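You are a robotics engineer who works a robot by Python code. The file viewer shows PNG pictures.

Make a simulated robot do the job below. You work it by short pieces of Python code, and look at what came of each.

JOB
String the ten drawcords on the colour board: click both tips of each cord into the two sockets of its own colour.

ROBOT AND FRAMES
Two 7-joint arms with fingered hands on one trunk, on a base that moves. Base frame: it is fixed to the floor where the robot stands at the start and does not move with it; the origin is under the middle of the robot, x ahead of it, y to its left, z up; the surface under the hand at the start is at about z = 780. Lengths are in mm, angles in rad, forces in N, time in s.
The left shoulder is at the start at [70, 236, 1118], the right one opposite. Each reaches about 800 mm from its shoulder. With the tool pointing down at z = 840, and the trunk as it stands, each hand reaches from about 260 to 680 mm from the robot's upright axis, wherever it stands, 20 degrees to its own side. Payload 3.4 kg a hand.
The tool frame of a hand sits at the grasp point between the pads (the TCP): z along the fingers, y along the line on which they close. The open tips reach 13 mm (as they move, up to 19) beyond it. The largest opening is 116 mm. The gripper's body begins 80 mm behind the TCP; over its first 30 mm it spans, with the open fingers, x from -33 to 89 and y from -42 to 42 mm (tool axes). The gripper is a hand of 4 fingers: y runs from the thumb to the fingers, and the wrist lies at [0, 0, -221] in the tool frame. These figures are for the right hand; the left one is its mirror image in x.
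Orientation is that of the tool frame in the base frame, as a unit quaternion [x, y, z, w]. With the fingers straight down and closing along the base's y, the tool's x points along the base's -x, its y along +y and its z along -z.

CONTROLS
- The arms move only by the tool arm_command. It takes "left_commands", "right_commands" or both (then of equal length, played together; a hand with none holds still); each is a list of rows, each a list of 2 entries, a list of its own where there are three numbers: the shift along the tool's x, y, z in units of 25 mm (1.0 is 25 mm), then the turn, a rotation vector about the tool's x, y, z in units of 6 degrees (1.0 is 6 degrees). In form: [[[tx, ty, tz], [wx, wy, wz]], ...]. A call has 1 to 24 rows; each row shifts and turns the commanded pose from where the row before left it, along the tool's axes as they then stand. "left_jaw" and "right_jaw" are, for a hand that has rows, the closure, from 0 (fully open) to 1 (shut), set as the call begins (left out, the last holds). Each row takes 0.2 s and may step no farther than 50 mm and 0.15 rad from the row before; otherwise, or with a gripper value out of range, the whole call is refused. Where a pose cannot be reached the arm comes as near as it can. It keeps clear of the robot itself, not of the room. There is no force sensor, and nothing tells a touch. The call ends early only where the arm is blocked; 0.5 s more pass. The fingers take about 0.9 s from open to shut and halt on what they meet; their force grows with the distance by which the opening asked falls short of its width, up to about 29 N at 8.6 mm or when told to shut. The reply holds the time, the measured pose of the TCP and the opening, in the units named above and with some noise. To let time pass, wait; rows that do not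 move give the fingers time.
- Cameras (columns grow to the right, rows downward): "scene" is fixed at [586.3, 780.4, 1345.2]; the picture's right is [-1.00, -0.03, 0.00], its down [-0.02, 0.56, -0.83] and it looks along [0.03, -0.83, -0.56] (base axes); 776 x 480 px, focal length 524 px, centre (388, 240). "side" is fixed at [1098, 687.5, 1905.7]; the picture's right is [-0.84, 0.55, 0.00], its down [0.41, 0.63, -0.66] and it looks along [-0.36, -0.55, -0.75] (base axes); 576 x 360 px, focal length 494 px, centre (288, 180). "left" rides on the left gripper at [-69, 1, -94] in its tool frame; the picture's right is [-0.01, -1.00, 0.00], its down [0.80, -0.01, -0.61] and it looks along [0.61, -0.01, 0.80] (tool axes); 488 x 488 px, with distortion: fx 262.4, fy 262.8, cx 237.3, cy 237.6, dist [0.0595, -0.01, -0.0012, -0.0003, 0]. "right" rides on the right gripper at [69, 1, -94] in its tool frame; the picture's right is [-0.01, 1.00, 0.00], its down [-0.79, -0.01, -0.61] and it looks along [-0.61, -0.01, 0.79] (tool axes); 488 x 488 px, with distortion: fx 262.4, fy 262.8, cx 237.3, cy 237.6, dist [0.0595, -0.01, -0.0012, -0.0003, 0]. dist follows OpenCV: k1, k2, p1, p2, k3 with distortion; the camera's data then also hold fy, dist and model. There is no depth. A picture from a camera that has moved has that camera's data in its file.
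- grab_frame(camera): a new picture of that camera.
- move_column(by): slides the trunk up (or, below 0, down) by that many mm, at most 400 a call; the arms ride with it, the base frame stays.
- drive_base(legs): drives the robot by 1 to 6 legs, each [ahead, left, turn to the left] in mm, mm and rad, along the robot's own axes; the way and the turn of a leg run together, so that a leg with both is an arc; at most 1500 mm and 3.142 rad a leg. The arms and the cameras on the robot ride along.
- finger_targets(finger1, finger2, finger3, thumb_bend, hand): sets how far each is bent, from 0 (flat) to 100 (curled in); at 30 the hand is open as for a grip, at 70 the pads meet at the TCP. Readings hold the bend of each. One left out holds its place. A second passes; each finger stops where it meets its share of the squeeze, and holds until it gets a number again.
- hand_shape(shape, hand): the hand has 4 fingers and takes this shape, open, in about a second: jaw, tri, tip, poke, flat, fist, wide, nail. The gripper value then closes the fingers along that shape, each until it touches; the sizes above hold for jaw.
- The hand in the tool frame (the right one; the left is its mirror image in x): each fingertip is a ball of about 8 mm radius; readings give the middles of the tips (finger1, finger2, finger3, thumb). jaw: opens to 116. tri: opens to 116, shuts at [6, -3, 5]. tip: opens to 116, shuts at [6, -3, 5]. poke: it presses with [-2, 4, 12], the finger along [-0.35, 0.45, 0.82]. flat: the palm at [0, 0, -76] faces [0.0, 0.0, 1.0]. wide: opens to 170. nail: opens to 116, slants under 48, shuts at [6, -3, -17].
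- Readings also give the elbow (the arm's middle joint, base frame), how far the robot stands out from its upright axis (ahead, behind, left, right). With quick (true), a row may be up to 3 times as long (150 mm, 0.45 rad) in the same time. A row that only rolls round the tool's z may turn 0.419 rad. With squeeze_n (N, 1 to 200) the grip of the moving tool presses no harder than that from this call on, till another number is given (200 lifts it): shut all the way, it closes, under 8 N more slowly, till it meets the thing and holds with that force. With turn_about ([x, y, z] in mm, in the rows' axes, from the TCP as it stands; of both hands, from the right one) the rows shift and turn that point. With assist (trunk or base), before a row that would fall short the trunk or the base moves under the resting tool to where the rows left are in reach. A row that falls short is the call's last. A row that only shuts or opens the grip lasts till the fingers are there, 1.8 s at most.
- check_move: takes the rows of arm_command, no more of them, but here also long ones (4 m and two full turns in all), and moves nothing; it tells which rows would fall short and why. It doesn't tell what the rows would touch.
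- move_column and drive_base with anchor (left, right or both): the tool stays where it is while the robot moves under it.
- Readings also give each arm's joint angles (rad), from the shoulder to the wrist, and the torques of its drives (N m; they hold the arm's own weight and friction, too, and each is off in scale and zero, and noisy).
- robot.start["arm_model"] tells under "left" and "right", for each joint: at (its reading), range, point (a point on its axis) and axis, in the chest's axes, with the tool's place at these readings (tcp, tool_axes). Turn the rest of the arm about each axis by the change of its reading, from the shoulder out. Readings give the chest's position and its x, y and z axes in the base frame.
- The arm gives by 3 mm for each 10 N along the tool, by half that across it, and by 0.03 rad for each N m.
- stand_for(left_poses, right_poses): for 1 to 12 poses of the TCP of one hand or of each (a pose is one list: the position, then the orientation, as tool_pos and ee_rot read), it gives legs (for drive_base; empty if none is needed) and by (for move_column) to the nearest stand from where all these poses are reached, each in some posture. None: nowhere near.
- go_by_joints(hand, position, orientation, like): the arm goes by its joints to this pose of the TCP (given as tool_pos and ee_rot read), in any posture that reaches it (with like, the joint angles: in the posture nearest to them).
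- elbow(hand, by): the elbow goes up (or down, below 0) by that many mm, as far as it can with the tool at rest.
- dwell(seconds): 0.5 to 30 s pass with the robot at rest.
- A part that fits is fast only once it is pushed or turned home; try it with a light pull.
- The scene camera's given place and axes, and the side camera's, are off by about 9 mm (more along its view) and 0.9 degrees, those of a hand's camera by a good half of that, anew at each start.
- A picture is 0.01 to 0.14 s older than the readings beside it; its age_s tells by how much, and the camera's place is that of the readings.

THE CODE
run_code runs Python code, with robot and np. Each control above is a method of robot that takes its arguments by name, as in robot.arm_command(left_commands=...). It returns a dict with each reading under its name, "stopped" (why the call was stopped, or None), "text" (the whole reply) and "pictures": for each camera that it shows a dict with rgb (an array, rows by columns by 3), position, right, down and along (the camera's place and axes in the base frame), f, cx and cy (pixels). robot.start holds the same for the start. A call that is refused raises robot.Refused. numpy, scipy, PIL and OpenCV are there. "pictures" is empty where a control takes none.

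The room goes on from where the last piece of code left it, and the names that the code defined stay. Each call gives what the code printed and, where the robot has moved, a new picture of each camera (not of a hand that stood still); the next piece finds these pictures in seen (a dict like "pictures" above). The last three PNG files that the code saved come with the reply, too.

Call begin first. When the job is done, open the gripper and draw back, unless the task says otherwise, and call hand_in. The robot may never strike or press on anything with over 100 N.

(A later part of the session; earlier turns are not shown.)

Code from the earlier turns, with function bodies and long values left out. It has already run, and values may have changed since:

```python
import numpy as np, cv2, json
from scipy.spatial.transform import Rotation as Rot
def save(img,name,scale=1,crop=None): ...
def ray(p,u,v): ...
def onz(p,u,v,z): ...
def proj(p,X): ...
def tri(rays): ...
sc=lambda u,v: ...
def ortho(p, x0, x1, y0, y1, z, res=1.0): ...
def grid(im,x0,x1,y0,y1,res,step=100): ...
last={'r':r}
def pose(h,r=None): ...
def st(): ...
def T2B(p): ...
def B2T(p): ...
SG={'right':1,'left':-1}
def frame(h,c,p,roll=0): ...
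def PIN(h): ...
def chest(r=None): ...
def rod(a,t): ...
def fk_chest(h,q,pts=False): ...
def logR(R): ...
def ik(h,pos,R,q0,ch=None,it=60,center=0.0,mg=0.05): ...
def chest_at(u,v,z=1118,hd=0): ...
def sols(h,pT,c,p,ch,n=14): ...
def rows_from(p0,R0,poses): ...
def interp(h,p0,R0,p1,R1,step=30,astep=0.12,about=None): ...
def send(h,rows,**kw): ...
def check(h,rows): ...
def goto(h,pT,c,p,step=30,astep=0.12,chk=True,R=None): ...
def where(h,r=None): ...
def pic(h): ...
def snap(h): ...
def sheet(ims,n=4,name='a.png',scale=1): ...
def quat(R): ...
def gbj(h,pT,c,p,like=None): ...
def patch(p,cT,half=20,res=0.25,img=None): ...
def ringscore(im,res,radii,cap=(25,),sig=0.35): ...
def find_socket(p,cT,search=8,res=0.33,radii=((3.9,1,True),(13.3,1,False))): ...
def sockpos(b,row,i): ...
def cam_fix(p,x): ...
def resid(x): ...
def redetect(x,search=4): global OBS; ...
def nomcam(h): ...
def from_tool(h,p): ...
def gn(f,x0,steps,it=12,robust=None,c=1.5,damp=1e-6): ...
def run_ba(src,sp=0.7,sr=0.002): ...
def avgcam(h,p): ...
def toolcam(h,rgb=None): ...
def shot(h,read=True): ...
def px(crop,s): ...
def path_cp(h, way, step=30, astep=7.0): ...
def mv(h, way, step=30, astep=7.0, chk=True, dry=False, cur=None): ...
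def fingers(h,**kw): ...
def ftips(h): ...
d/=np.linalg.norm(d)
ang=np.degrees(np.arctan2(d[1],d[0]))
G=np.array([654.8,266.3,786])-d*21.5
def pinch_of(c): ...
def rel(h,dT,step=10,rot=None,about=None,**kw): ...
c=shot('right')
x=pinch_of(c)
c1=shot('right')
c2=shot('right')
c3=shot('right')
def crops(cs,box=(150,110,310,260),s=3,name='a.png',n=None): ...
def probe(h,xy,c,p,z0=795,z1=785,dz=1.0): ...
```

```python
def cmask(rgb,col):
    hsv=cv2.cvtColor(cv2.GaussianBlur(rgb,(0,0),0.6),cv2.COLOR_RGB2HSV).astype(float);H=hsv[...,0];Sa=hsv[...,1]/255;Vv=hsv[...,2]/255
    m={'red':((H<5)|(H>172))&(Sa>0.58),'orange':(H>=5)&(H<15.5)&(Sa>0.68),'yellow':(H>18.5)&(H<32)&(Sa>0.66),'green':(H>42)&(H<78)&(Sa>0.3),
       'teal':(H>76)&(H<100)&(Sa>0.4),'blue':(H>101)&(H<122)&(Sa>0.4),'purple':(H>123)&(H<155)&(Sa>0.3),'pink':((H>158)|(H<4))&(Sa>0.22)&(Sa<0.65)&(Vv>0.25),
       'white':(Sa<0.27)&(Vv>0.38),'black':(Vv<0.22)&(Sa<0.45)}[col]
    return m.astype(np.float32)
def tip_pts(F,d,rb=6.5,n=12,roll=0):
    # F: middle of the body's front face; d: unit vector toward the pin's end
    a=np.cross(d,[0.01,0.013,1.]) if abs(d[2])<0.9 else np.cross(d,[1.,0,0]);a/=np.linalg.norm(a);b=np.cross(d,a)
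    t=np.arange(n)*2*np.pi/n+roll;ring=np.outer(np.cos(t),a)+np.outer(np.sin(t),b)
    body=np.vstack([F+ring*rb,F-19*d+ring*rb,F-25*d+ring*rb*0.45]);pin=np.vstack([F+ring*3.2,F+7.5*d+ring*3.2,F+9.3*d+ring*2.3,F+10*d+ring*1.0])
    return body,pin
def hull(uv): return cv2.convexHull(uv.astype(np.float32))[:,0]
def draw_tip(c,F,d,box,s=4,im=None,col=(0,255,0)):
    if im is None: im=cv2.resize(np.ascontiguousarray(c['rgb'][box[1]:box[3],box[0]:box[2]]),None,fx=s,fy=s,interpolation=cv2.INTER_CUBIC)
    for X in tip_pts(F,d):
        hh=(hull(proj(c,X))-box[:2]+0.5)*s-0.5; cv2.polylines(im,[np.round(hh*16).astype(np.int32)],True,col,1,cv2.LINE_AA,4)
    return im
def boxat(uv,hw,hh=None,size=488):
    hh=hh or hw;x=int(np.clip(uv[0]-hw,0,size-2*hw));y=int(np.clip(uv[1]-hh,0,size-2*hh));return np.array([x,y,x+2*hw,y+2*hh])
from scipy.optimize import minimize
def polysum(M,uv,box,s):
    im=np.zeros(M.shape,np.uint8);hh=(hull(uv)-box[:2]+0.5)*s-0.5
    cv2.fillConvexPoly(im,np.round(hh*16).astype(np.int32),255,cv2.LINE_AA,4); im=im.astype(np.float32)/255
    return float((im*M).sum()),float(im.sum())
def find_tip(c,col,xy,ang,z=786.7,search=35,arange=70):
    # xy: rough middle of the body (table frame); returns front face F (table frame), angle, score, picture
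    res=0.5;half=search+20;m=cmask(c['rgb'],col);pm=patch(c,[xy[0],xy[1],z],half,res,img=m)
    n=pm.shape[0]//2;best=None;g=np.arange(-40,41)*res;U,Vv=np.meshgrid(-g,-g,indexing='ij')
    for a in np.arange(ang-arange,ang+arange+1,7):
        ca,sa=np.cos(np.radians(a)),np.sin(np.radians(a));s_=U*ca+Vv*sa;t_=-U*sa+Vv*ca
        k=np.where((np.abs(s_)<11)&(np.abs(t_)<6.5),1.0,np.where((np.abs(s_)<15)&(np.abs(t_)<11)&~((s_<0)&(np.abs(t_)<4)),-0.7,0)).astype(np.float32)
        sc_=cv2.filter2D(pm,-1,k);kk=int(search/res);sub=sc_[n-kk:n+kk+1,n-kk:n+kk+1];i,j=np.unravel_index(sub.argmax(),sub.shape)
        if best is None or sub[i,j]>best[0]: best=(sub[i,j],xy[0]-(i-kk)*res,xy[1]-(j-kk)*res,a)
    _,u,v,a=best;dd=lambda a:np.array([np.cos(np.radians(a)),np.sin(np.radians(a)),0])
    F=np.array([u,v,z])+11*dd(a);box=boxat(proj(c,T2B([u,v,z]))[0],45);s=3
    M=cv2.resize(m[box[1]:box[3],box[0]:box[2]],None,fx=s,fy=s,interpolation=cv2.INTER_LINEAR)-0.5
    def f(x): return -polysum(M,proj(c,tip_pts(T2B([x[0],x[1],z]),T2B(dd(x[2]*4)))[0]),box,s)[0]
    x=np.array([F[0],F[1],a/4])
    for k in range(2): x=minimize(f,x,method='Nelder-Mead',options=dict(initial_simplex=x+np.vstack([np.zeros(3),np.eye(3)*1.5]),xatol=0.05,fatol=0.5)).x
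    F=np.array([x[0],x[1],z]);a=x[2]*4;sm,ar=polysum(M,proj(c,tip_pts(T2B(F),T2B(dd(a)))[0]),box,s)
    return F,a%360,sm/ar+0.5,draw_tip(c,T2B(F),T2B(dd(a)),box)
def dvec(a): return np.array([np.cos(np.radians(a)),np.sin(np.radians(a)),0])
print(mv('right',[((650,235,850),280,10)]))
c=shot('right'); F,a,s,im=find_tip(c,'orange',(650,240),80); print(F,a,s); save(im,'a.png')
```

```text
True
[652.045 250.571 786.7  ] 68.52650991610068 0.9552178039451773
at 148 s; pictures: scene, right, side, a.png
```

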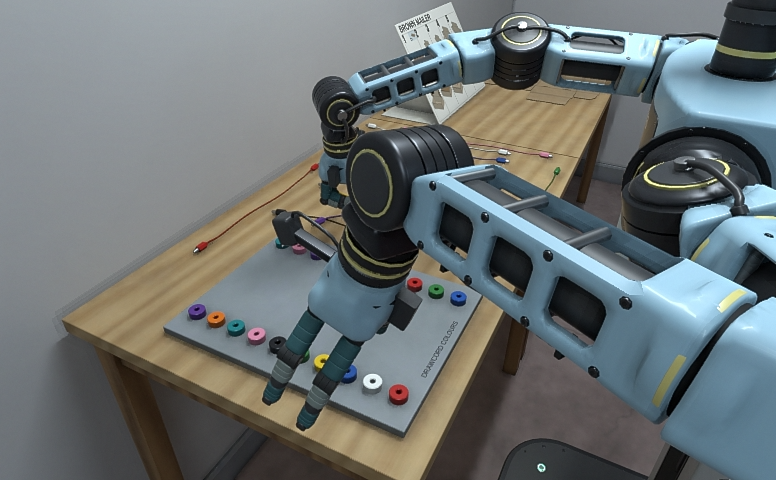

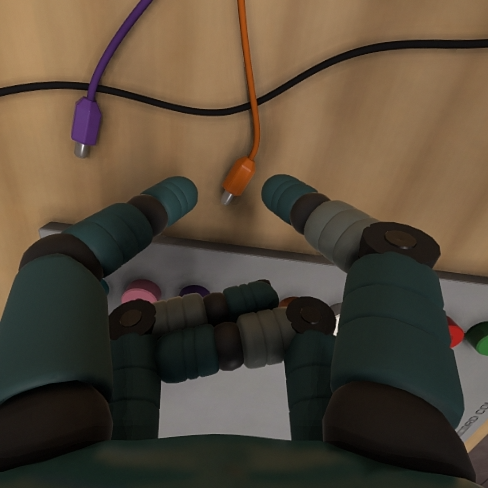

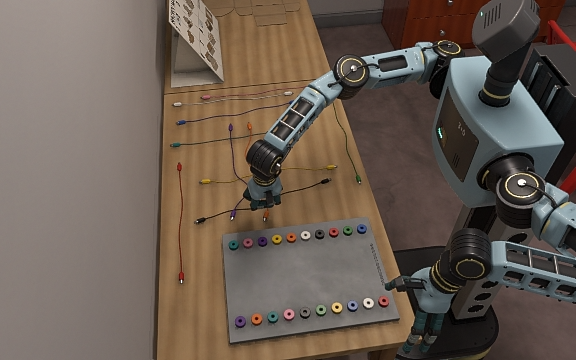

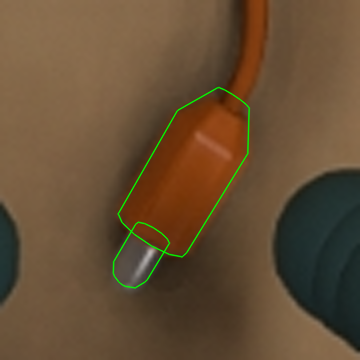

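```python
def settle(h,X,tol=0.7,n=3,step=4):
    for k in range(n):
        c=shot(h); e=np.array(X)-pinch_of(c)
        if np.abs(e).max()<tol: return c
        rel(h,e*(1 if k==0 else 0.7),step=step)
    return shot(h)
G=F-10*dvec(a)
print(mv('right',[((G[0],G[1],805),a+180,-45)]),where('right'))
c=settle('right',[G[0],G[1],794.5]); print(pinch_of(c))
rel('right',[0,0,791.2-pinch_of(c)[2]],step=2); c=shot('right'); print(pinch_of(c),ftips('right'),last['r']['right_joint torques'])
cs=[c]
for b in [64,65.5,66.5,67.5]:
    fingers('right',finger1=b,thumb_bend=b); cs.append(shot('right')); print(b,ftips('right'),last['r']['right_joint torques'])
rel('right',[0,0,20],step=5); cs.append(shot('right')); print(ftips('right'))
crops(cs,n=3)
```

```text
True (array([646.3, 242.3, 805.8]), np.float64(248.4), np.float64(-44.6))
[648.322 241.151 794.147]
[649.65  241.694 791.085] ([61.0, 100.0, 87.0, 61.0], [[19.2, 20.6, 3.9], [-18.8, -19.2, -45.2], [-18.8, 11.8, -20.7], [18.2, -21.4, 5.1]], 27.1) [13.58, -0.07, 6.05, 0.29, 0.14, -0.42, 0.01]
64 ([64.0, 100.0, 87.0, 64.0], [[19.2, 17.2, 5.0], [-18.8, -19.2, -45.2], [-18.8, 11.8, -20.7], [18.1, -17.2, 5.3]], 18.9) [13.32, 0.2, 5.86, 0.12, 0.17, -0.39, -0.03]
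65.5 ([65.0, 100.0, 87.0, 65.0], [[19.0, 15.9, 4.3], [-18.8, -19.2, -45.2], [-18.8, 11.8, -20.7], [18.0, -15.2, 4.9]], 16.1) [13.58, 0.01, 5.92, -0.01, 0.17, -0.44, -0.05]
66.5 ([66.0, 100.0, 87.0, 66.0], [[19.5, 13.1, 3.3], [-18.8, -19.2, -45.2], [-18.8, 11.8, -20.7], [17.9, -13.2, 4.7]], 13.2) [13.52, 0.27, 6.28, -0.13, 0.18, -0.4, 0.0]
67.5 ([67.0, 100.0, 87.0, 67.0], [[18.2, 13.2, 4.9], [-18.8, -19.2, -45.2], [-18.8, 11.8, -20.7], [18.9, -12.8, 5.1]], 11.1) [13.17, 0.32, 5.43, 0.21, 0.14, -0.18, -0.03]
([67.0, 100.0, 87.0, 67.0], [[19.0, 12.0, 4.8], [-18.8, -19.2, -45.2], [-18.8, 11.8, -20.7], [19.1, -11.6, 3.6]], 9.0)
at 163 s; pictures: scene, right, side, a.png
```

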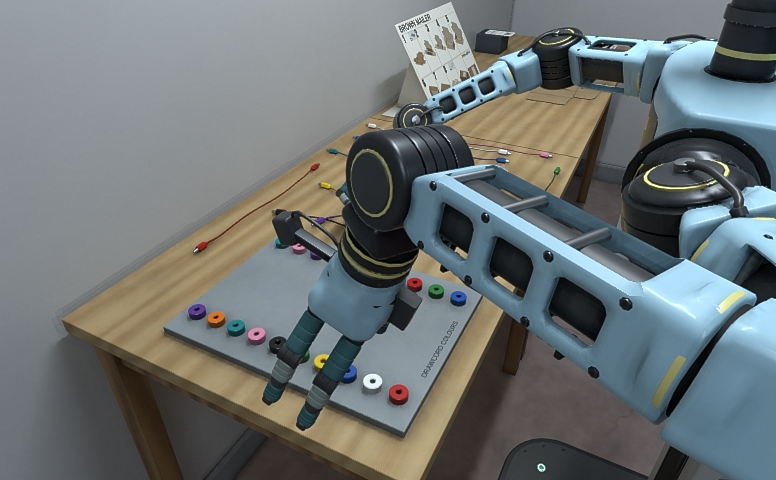

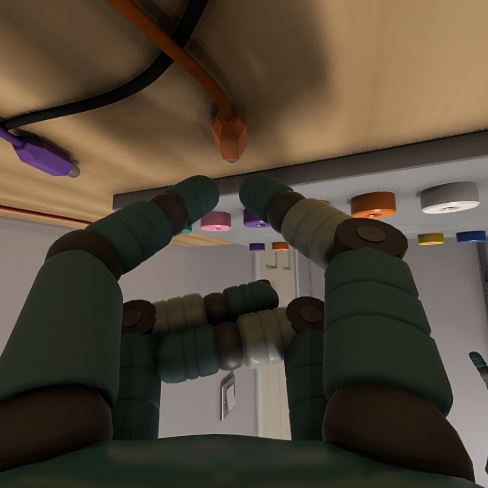

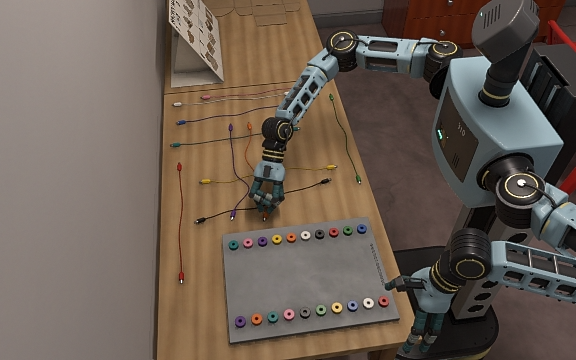

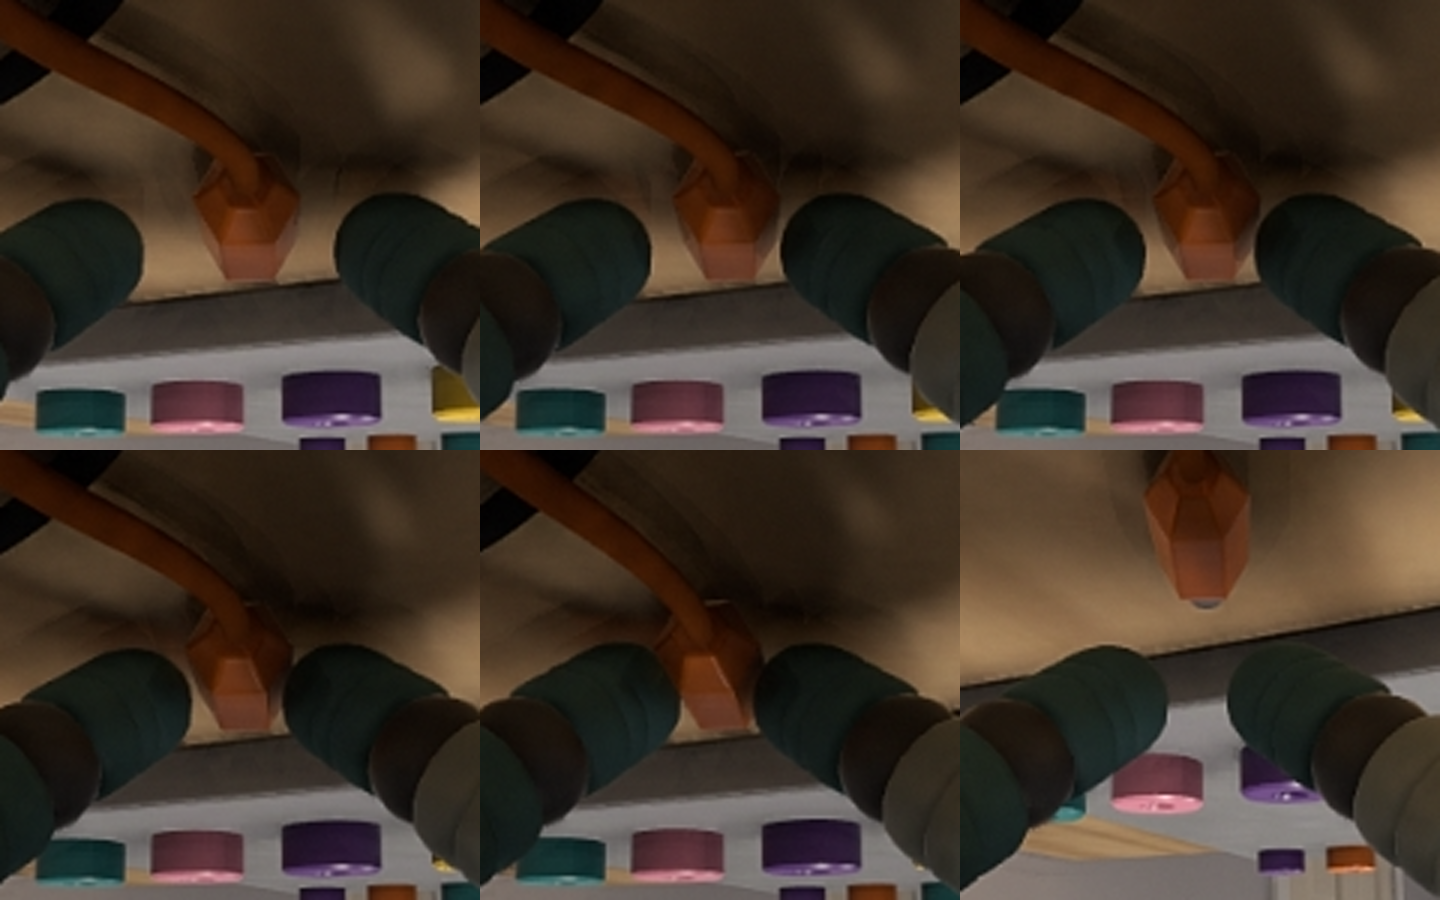

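```python
def jaw(h,w=None,j=None,sq=None,n=1):
    if j is None: j=1-w/116.
    kw={h+'_commands':[[[0,0,0],[0,0,0]]]*n,h+'_jaw':float(j)}
    if sq: kw['squeeze_n']=sq
    r=robot.arm_command(**kw); last['r']=r
    if r['stopped']: print('STOPPED',r['stopped'])
    return r
def shape(h,s): last['r']=robot.hand_shape(shape=s,hand=h)
print(mv('right',[((650,235,840),250,0)]))
shape('right','jaw'); jaw('right',24); print(ftips('right'))
c=shot('right'); F,a,s,im=find_tip(c,'orange',(650,240),70); print(F,a,s)
G=F-10*dvec(a)
print(mv('right',[((G[0],G[1],802),a+180,0)]),where('right'))
c=settle('right',[G[0],G[1],794]); print(pinch_of(c),ftips('right'),last['r']['right_joint torques'])
rel('right',[0,0,788.7-pinch_of(c)[2]],step=2); c=shot('right'); print(pinch_of(c),ftips('right'),last['r']['right_joint torques'])
cs=[c]
jaw('right',j=1,sq=8); c=pic('right'); cs.append(c); print(ftips('right'),last['r']['right_joint torques'])
rel('right',[0,0,24],step=8); cs.append(shot('right')); print(ftips('right'))
crops(cs,n=3)
```

```text
True
([63.0, 63.0, 63.0, 63.0], [[18.9, 19.1, 3.8], [-19.0, 19.4, 4.3], [-19.3, -18.3, 3.4], [18.9, -18.5, 4.5]], 21.9)
[652.176 250.329 786.7  ] 69.40695417737547 0.960065583705386
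True (array([648. , 241.6, 801.9]), np.float64(249.5), np.float64(-0.3))
[648.718 241.89  795.341] ([62.0, 62.0, 62.0, 63.0], [[19.6, 19.4, 5.6], [-18.9, 20.1, 5.1], [-19.4, -19.7, 4.0], [19.6, -19.8, 5.0]], 22.7) [15.13, -0.2, 3.61, -2.29, 0.01, 0.03, 0.02]
[648.509 241.611 790.71 ] ([62.0, 62.0, 62.0, 62.0], [[19.1, 19.5, 4.0], [-18.9, 20.1, 5.1], [-19.4, -19.7, 4.0], [19.2, -20.0, 3.6]], 24.2) [12.07, 0.74, 2.27, -2.32, -0.27, 0.28, -0.06]
([66.0, 67.0, 68.0, 66.0], [[19.2, 13.6, 5.7], [-19.6, 12.9, 4.6], [-19.0, -10.9, 3.4], [19.3, -12.8, 4.8]], 9.6) [12.23, 0.14, 2.15, -2.02, -0.2, -0.07, -0.04]
([71.0, 71.0, 71.0, 71.0], [[19.6, 6.3, 4.2], [-18.4, 6.0, 4.1], [-19.2, -4.4, 5.2], [18.9, -5.9, 4.1]], 0.1)
at 177 s; pictures: scene, right, side, a.png
```

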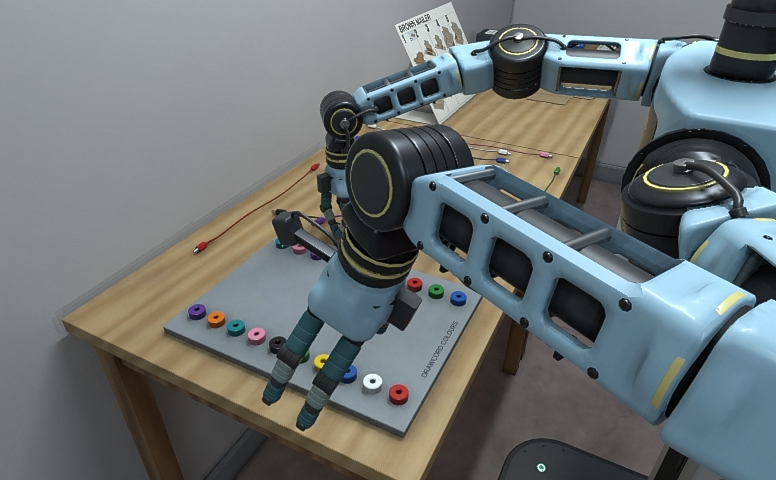

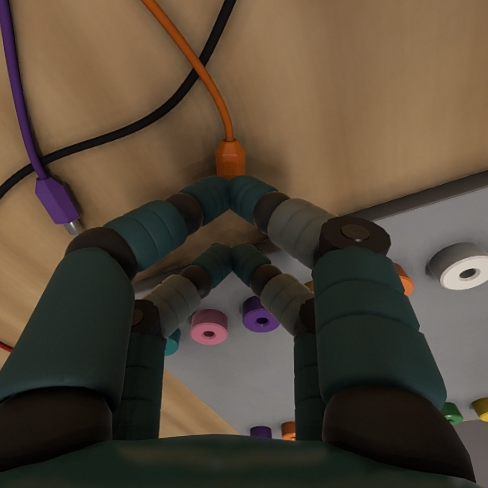

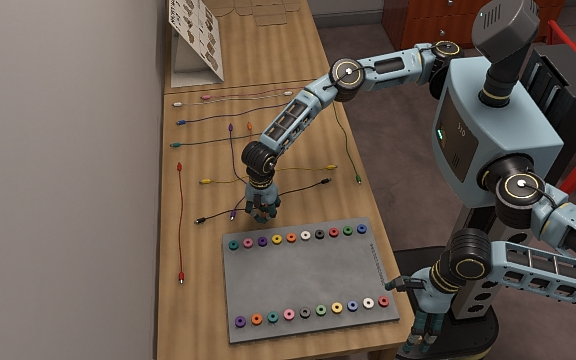

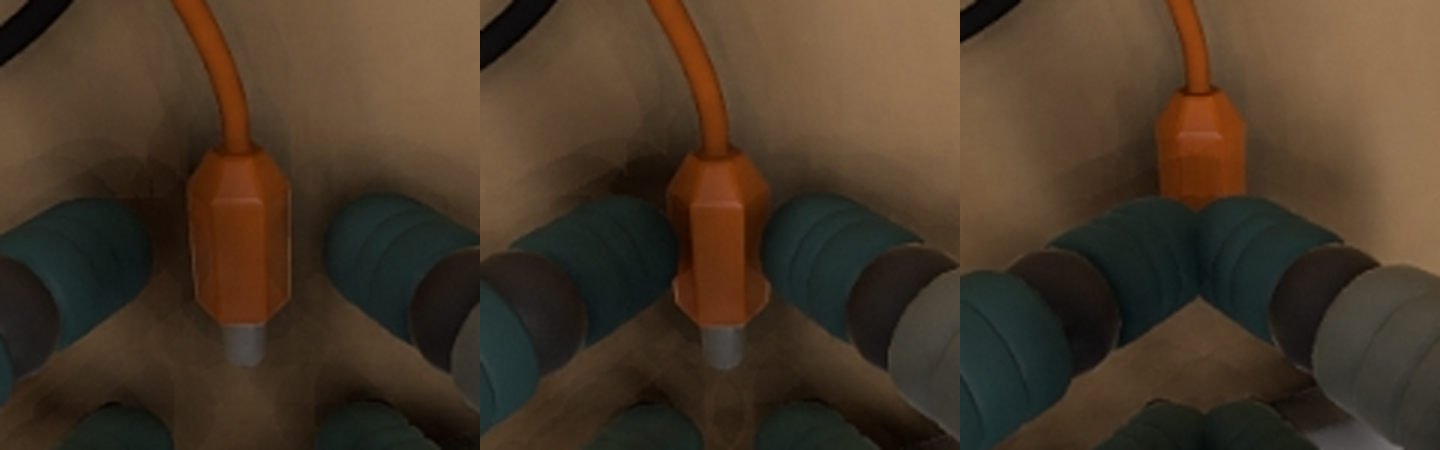

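```python
rel('right',[0,0,25])
shape('right','nail'); 
for w in [45,35,28,24]:
    jaw('right',w); st(); print(w,ftips('right'))
c=shot('right'); F,a,s,im=find_tip(c,'orange',(650,240),70); print(F,a,s); save(im,'a.png')
```

```text
45 ([59.0, 58.0, 58.0, 48.0], [[18.8, 27.5, -14.0], [-18.8, 28.6, -13.7], [-19.3, -28.1, -14.8], [19.1, -27.9, -14.2]], 45.9)
35 ([62.0, 62.0, 61.0, 48.0], [[19.0, 25.0, -16.3], [-19.3, 24.7, -17.1], [-19.1, -24.4, -16.8], [18.8, -25.3, -17.2]], 34.6)
28 ([65.0, 65.0, 65.0, 48.0], [[18.6, 22.5, -17.6], [-18.8, 21.6, -17.3], [-18.9, -21.7, -17.0], [18.5, -21.9, -17.3]], 27.5)
24 ([66.0, 66.0, 67.0, 48.0], [[19.2, 19.8, -17.2], [-17.8, 20.2, -16.8], [-19.5, -19.7, -17.8], [19.1, -19.9, -16.7]], 24.1)
[652.758 250.046 786.7  ] 69.63454639393397 0.9580882877394954
at 186 s; pictures: scene, right, side, a.png
```

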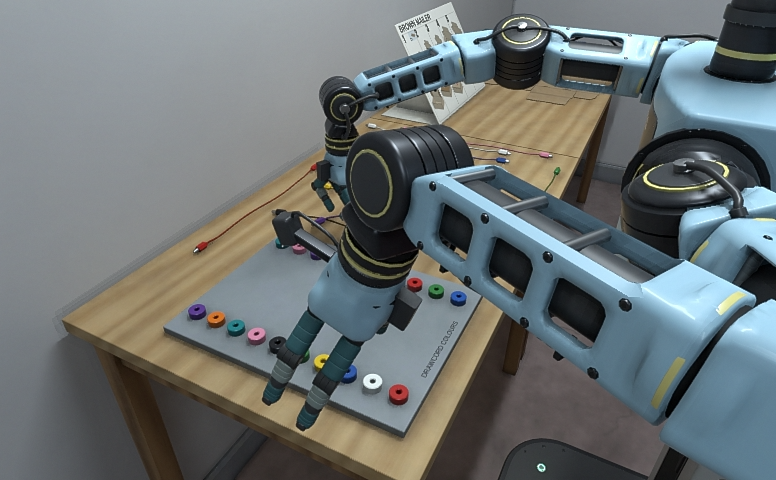

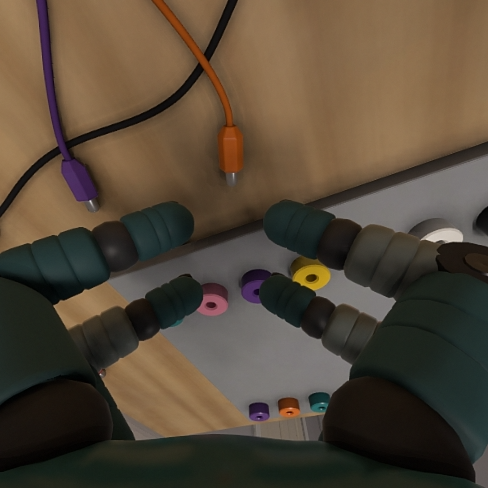

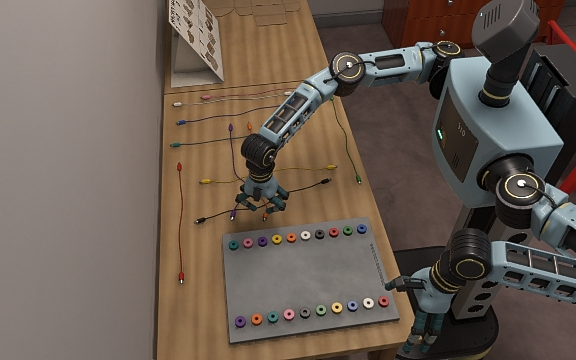

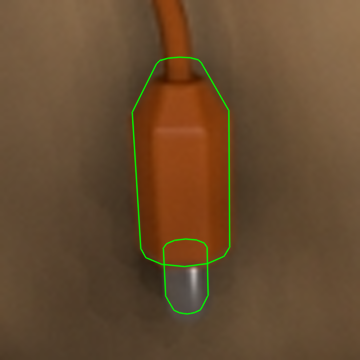

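```python
PZ={'right':4.,'left':4.}; PX={'right':19.,'left':19.}
def PIN(h): return np.array([PX[h]*SG[h],0,PZ[h]])
PZ['right']=-17.3
def jac_force(h,tq):
    # force at the pinch (table frame) that explains a change of the joint torques
    cp,cR=chest(); T,R,ps,ax=fk_chest(h,last['r'][h+'_joint angles'],True); X=T+R@PIN(h)
    J=np.cross(ax,X-ps); w=np.array([1,1,1,1,4,4,4.])
    return B2T(cR@np.linalg.lstsq(J*w[:,None]/1000,-np.array(tq)*w,rcond=None)[0])
def tq(h): return np.array(last['r'][h+'_joint torques'])
def down_touch(h,zmin,dz=0.8,fmax=2.5,verbose=True):
    t0=tq(h)
    while True:
        rel(h,[0,0,-dz]); c=shot(h); f=jac_force(h,tq(h)-t0); x=pinch_of(c)
        if verbose: print('   ',x.round(1),f.round(1),c['tips'][[0,3]].tolist())
        if f[2]>fmax or x[2]<zmin: return c
G=F-10*dvec(a)
print(mv('right',[((G[0],G[1],802),a+180,0)],step=10),where('right'))
c=settle('right',[G[0],G[1],795]); rel('right',[0,0,-1.5]); st()
c=down_touch('right',787)
cs=[c]
jaw('right',j=1,sq=5); c=pic('right'); cs.append(c); print(ftips('right'),last['r']['right_joint torques'])
rel('right',[0,0,24],step=8); cs.append(shot('right')); print(ftips('right'))
crops(cs,(150,140,310,290),n=3)
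```

```text
True (array([647.9, 241. , 801.9]), np.float64(249.5), np.float64(0.1))
    [649.4 239.7 793.1] [ 0.2 -0.2 -0.5] [[19.2, 19.8, -17.2], [19.1, -19.9, -16.7]]
    [648.8 238.7 792.3] [-0.1  0.2  0.2] [[19.2, 19.8, -17.2], [19.1, -19.9, -16.7]]
    [649.7 240.8 792.5] [0.1 0.  0.1] [[19.2, 19.8, -17.2], [19.1, -19.9, -16.7]]
    [650.1 240.  790.5] [ 0.2 -0.  -0.6] [[19.2, 19.8, -17.2], [19.1, -19.9, -16.7]]
    [650.1 240.1 790.6] [ 0.2 -0.  -0.7] [[19.2, 19.8, -17.2], [19.1, -19.9, -16.7]]
    [650.6 239.7 789.5] [ 0.3 -0.1 -0.7] [[19.2, 19.8, -17.2], [19.1, -19.9, -16.7]]
    [650.9 240.2 789.1] [-0.1 -0.5  1. ] [[18.4, 19.2, -18.1], [19.1, -19.9, -16.7]]
    [650.9 240.1 789.3] [0.5 1.1 3.8] [[18.4, 19.2, -18.1], [19.1, -19.3, -16.0]]
([72.0, 74.0, 74.0, 48.0], [[19.4, 13.9, -16.6], [-18.5, 10.7, -18.0], [-19.3, -10.8, -18.2], [18.8, -11.7, -16.8]], 6.9) [12.68, -1.26, 2.69, -1.64, 0.2, 0.19, -0.04]
([76.0, 76.0, 76.0, 55.0], [[19.2, 6.1, -18.4], [-18.6, 5.9, -16.9], [-18.4, -5.4, -16.1], [18.6, -5.6, -18.3]], 0.2)
at 204 s; pictures: scene, right, side, a.png
```

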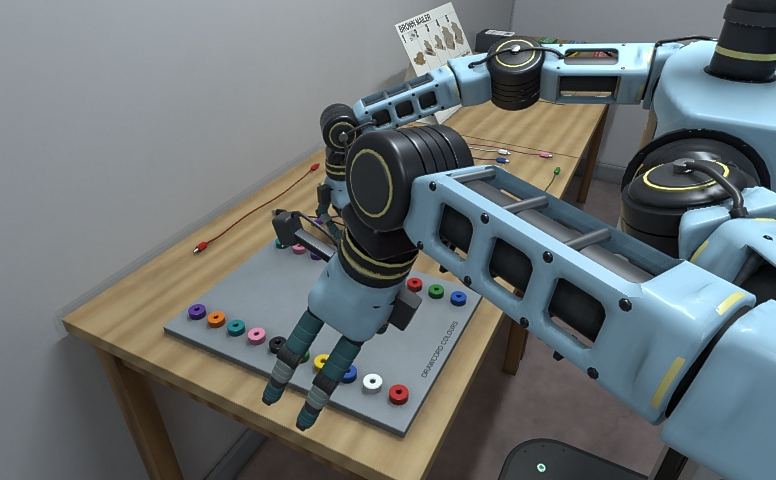

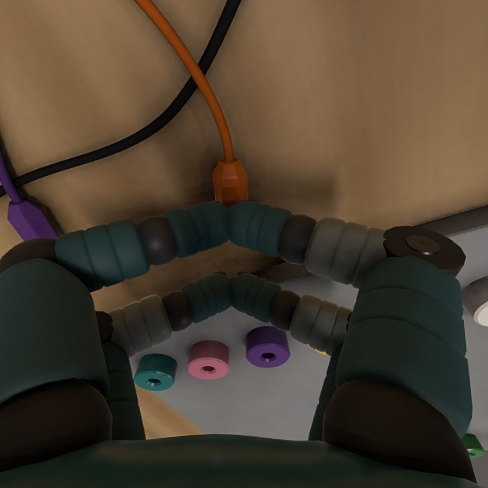

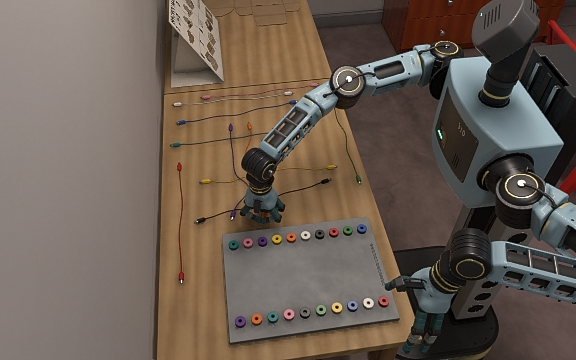

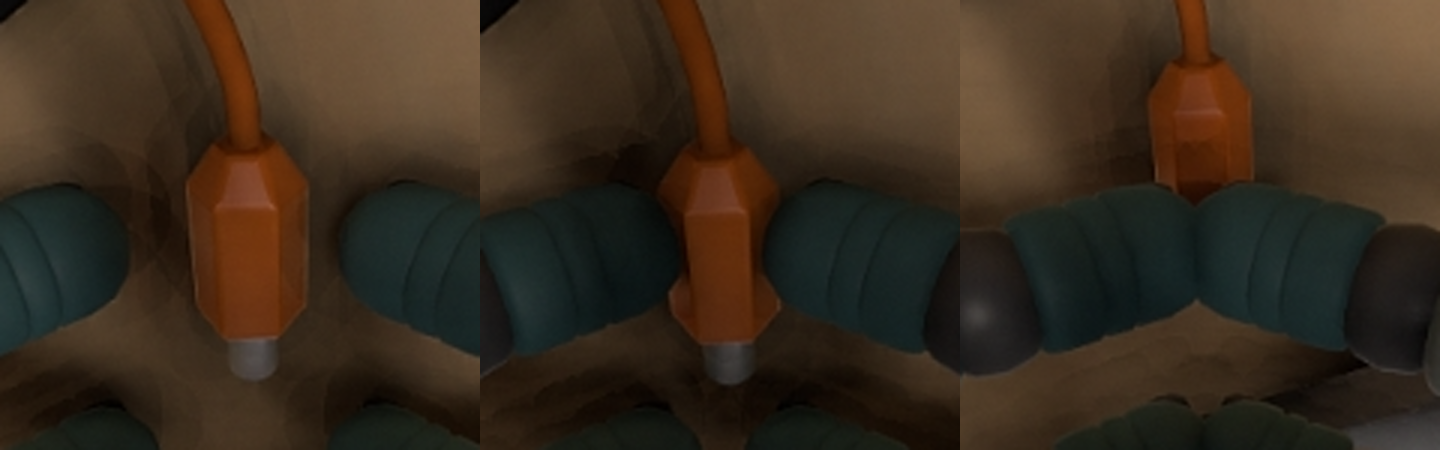

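```python
rel('right',[0,0,40]); jaw('right',14,sq=200)
print(mv('right',[((520,300,920),270,0)]),where('right'))
# left camera looks along -v at the right fingertips
for o in sols('left',(520,345,890),90,-45,chest()): print('A',o)
for o in sols('left',(520,330,900),270,90,chest()): print('B',o)
for o in sols('left',(500,360,870),290,80,chest()): print('C',o)
print(last['r']['left_joint angles'])
```

```text
True (array([522.6, 297.7, 918.3]), np.float64(269.9), np.float64(-0.1))
A (np.float64(0.6411451970199109), array([ 1.293,  0.894, -1.417,  1.872, -1.231,  0.946,  0.784]), array([ 322.617,  723.096, 1070.49 ]))
A (np.float64(0.6411428286102998), array([ 0.842,  0.75 , -0.863,  1.872,  1.62 , -1.248, -2.29 ]), array([308.475, 697.854, 990.056]))
A (np.float64(0.07749361579642589), array([-1.074,  2.435,  0.78 ,  1.872,  2.731, -0.563, -2.864]), array([ 339.722,  690.221, 1206.583]))
B (np.float64(0.6656661402285602), array([ 0.225,  0.354, -0.259,  1.552,  1.939, -1.341,  0.116]), array([221.131, 614.386, 872.969]))
B (np.float64(0.5549407143572096), array([ 1.205,  0.866, -1.833,  1.553,  0.207,  0.916,  2.447]), array([ 318.063,  717.882, 1041.409]))
C (np.float64(0.5511913444809076), array([-0.129,  0.566, -0.204,  1.962,  1.776, -0.896,  0.281]), array([133.771, 667.625, 883.508]))
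C (np.float64(0.5509552544710281), array([ 1.062,  1.161, -1.762,  1.962,  0.357,  0.42 ,  2.201]), array([ 250.259,  766.709, 1048.696]))
C (np.float64(0.4146721965482585), array([ 1.38 ,  1.107, -2.134,  1.961, -2.448, -0.487, -1.201]), array([ 273.754,  761.03 , 1076.831]))
C (np.float64(0.16229380429431473), array([-0.152,  0.441, -0.121,  1.962, -1.467,  1.01 , -2.84 ]), array([126.514, 639.523, 869.019]))
[1.239, 2.077, -1.028, 2.454, -1.426, 1.288, -1.133]
at 208 s; pictures: scene, right, side
```

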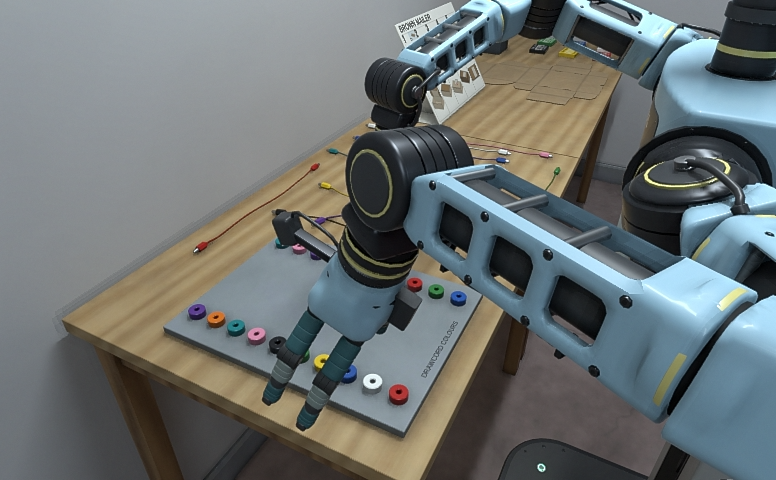

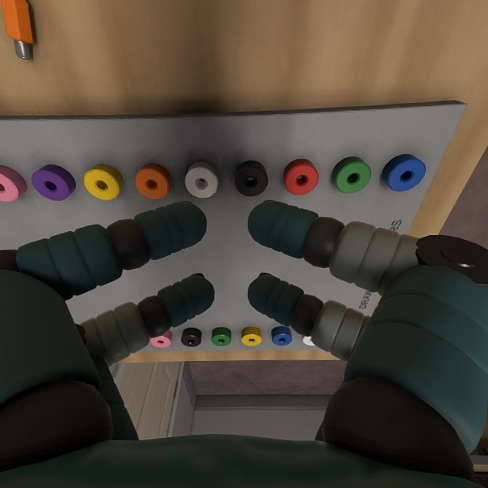

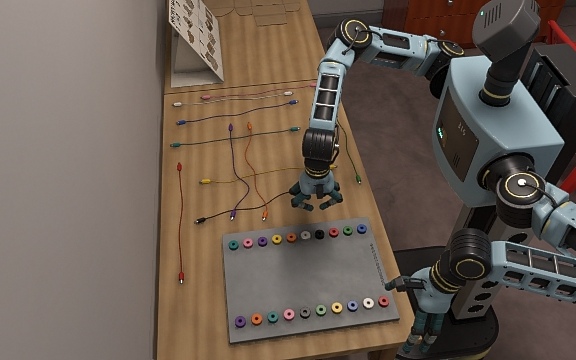

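```python
def tuck(h):
    fingers(h,finger2=30,finger3=30)
    fingers(h,finger2=100);fingers(h,finger2=100);fingers(h,finger3=100);fingers(h,finger3=100)
tuck('left'); print(ftips('left'))
print(mv('left',[((480,560,950),60,-10),((521,385,885),90,-45)]),where('left'))
c1=shot('left'); shape('right','jaw'); rel('right',[0,0,21]); jaw('right',14); c2=shot('left')
for c in (c1,c2): print(proj(c,T2B([521,338,919])))
crops([c1,c2],(170,165,310,255),s=8,n=1)
```

```text
([30.0, 100.0, 84.0, 30.0], [[-18.6, 66.3, 4.8], [18.5, -18.0, -44.4], [19.2, 13.0, -15.6], [-18.7, -66.0, 4.7]], 117.3)
True (array([521.9, 387. , 884. ]), np.float64(90.1), np.float64(-44.8))
[[233.369 283.145]]
[[233.444 282.978]]
at 225 s; pictures: scene, right, left, side, a.png
```

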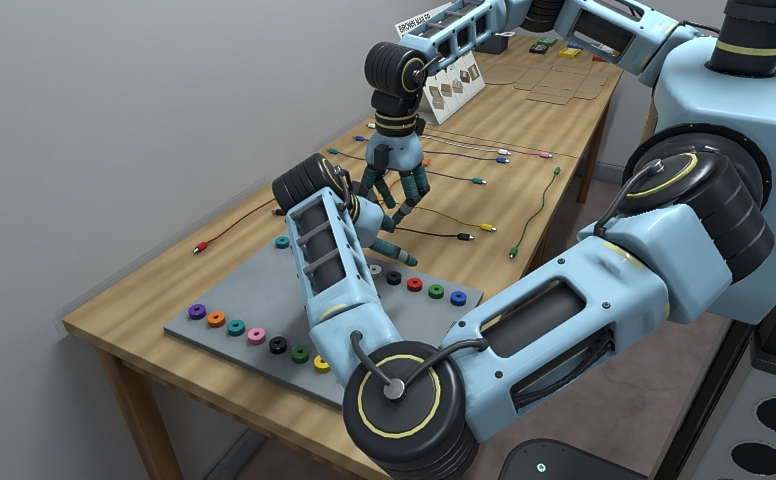

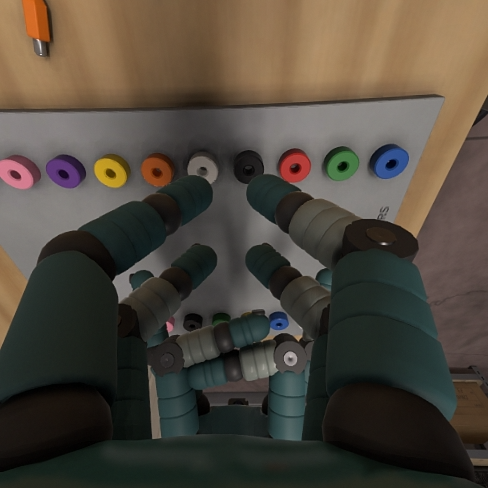

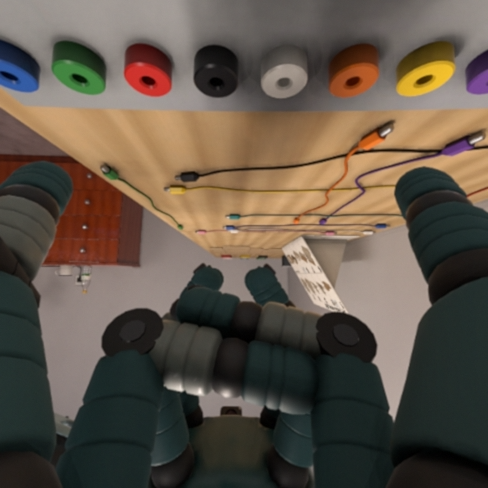

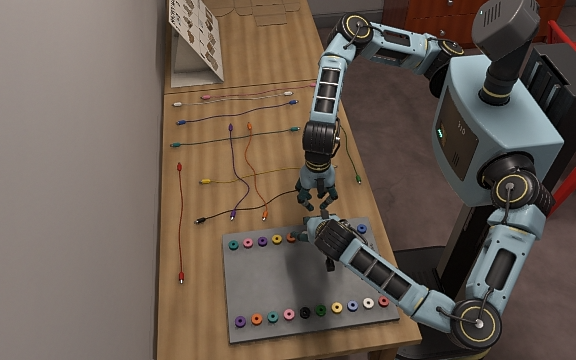

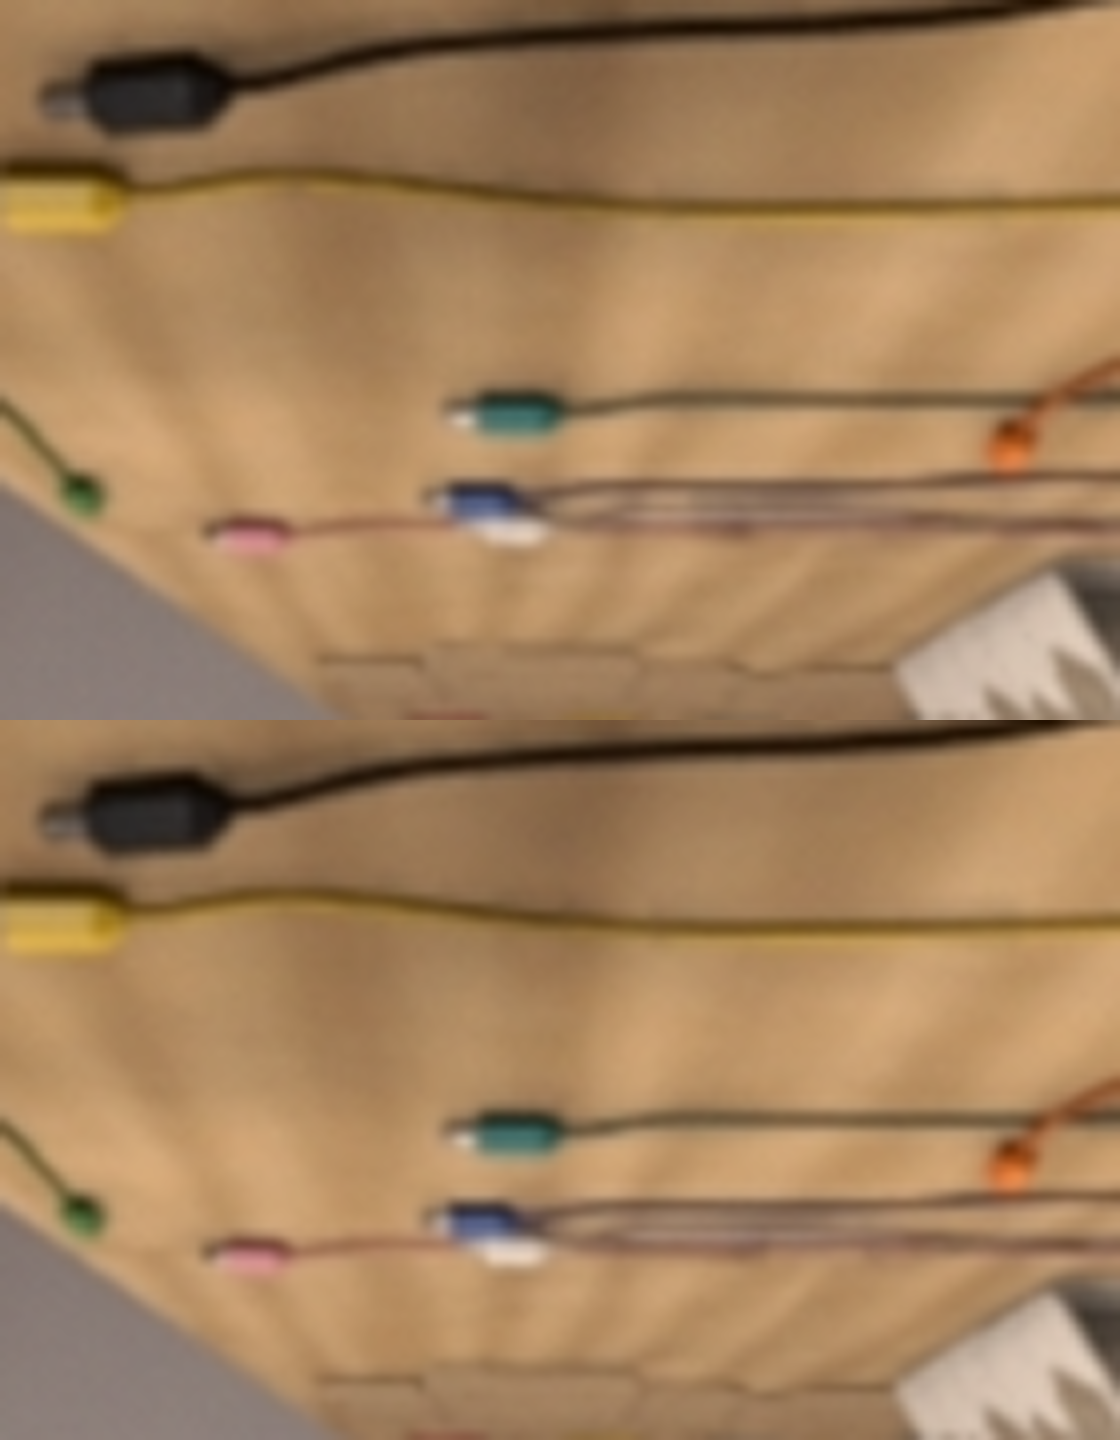

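```python
rel('right',[0,0,-25]); c2=shot('left'); shape('right','nail'); jaw('right',14); rel('right',[0,0,-21]); c1=shot('left')
crops([c2,c1],(180,205,290,260),s=7,n=1)
```

```text
at 231 s; pictures: scene, right, side, a.png
```

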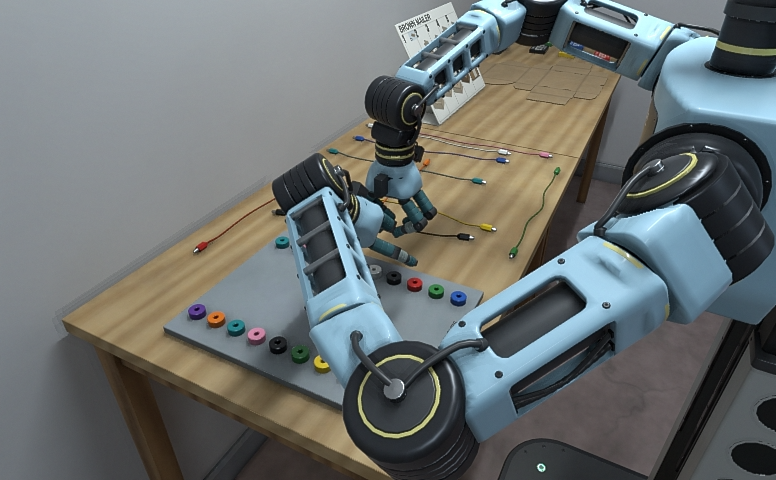

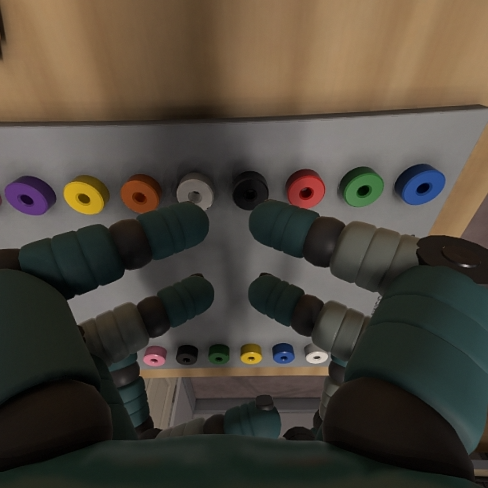

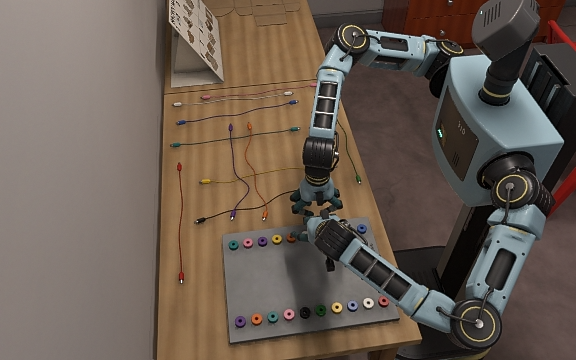

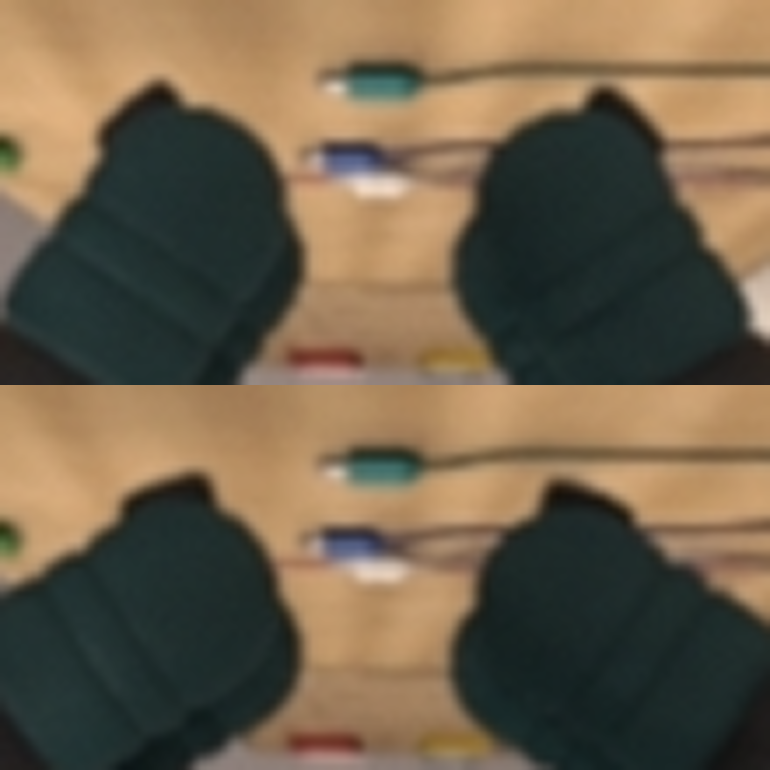

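```python
rel('right',[0,-15,30])
ims=[];ims2=[]
for sh in ['flat','wide','poke','fist','tip']:
    shape('right',sh); print(sh,ftips('right'))
    for j in ([0.4,0.7,0.9] if sh in('flat',) else [0.88]):
        try:
            jaw('right',j=j); st(); print('   ',j,ftips('right'))
        except robot.Refused as e: print('refused',e)
    ims.append(pic('right')['rgb'])
shape('right','jaw')
crops(ims,(40,130,440,400),s=0.9,n=3)
```

```text
flat ([51.0, 64.0, 64.0, 0.0], [[19.3, 30.7, 14.7], [-19.6, 11.5, 13.4], [-18.3, -11.9, 13.2], [18.2, 20.8, 1.9]], 0.0)
    0.4 ([50.0, 64.0, 64.0, 0.0], [[18.9, 32.6, 13.9], [-19.1, 10.1, 13.0], [-18.6, -10.5, 11.6], [18.3, 21.7, 1.1]], 0.0)
    0.7 ([50.0, 64.0, 64.0, 0.0], [[18.9, 32.6, 13.9], [-19.1, 10.1, 13.0], [-18.6, -10.5, 11.6], [18.3, 21.7, 1.1]], 0.0)
    0.9 ([50.0, 64.0, 64.0, 0.0], [[18.9, 32.6, 13.9], [-19.1, 10.1, 13.0], [-18.6, -10.5, 11.6], [18.3, 21.7, 1.1]], 0.0)
wide ([2.0, 0.0, 0.0, 5.0], [[19.3, 91.1, -10.8], [-19.3, 92.0, -10.3], [-18.9, -92.1, -11.1], [17.9, -89.2, -8.9]], 167.6)
    0.88 ([63.0, 63.0, 63.0, 62.0], [[18.9, 18.1, 5.1], [-19.2, 17.4, 5.9], [-18.7, -19.2, 5.6], [19.6, -17.9, 4.5]], 20.7)
poke ([73.0, 73.0, 73.0, 20.0], [[19.1, 11.7, -17.6], [-19.3, 12.3, -19.0], [-19.6, -12.0, -16.8], [1.7, 1.6, 6.5]], 0.0)
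    0.88 ([73.0, 73.0, 73.0, 28.0], [[18.1, 12.3, -20.6], [-19.4, 12.3, -21.2], [-18.5, -12.8, -20.4], [1.1, -0.3, 6.0]], 0.0)
fist ([79.0, 75.0, 65.0, 70.0], [[19.2, -13.4, 2.3], [-18.9, -5.1, 4.5], [-19.6, -11.3, 12.0], [7.6, -1.1, 5.3]], 0.0)
    0.88 ([80.0, 100.0, 83.0, 70.0], [[18.7, -15.1, 1.0], [-18.2, -27.1, -45.0], [-19.7, 6.0, -19.1], [8.0, -1.7, 4.4]], 0.0)
tip ([39.0, 45.0, 39.0, 31.0], [[19.7, 52.4, 8.9], [-19.0, 42.5, 8.8], [-19.2, -52.9, 8.4], [15.8, -59.9, 7.1]], 112.6)
    0.88 ([66.0, 65.0, 65.0, 65.0], [[19.0, 15.1, 3.3], [-18.7, 14.3, 5.1], [-19.4, -14.2, 4.2], [17.9, -15.5, 5.5]], 13.6)
at 274 s; pictures: scene, right, side, a.png
```

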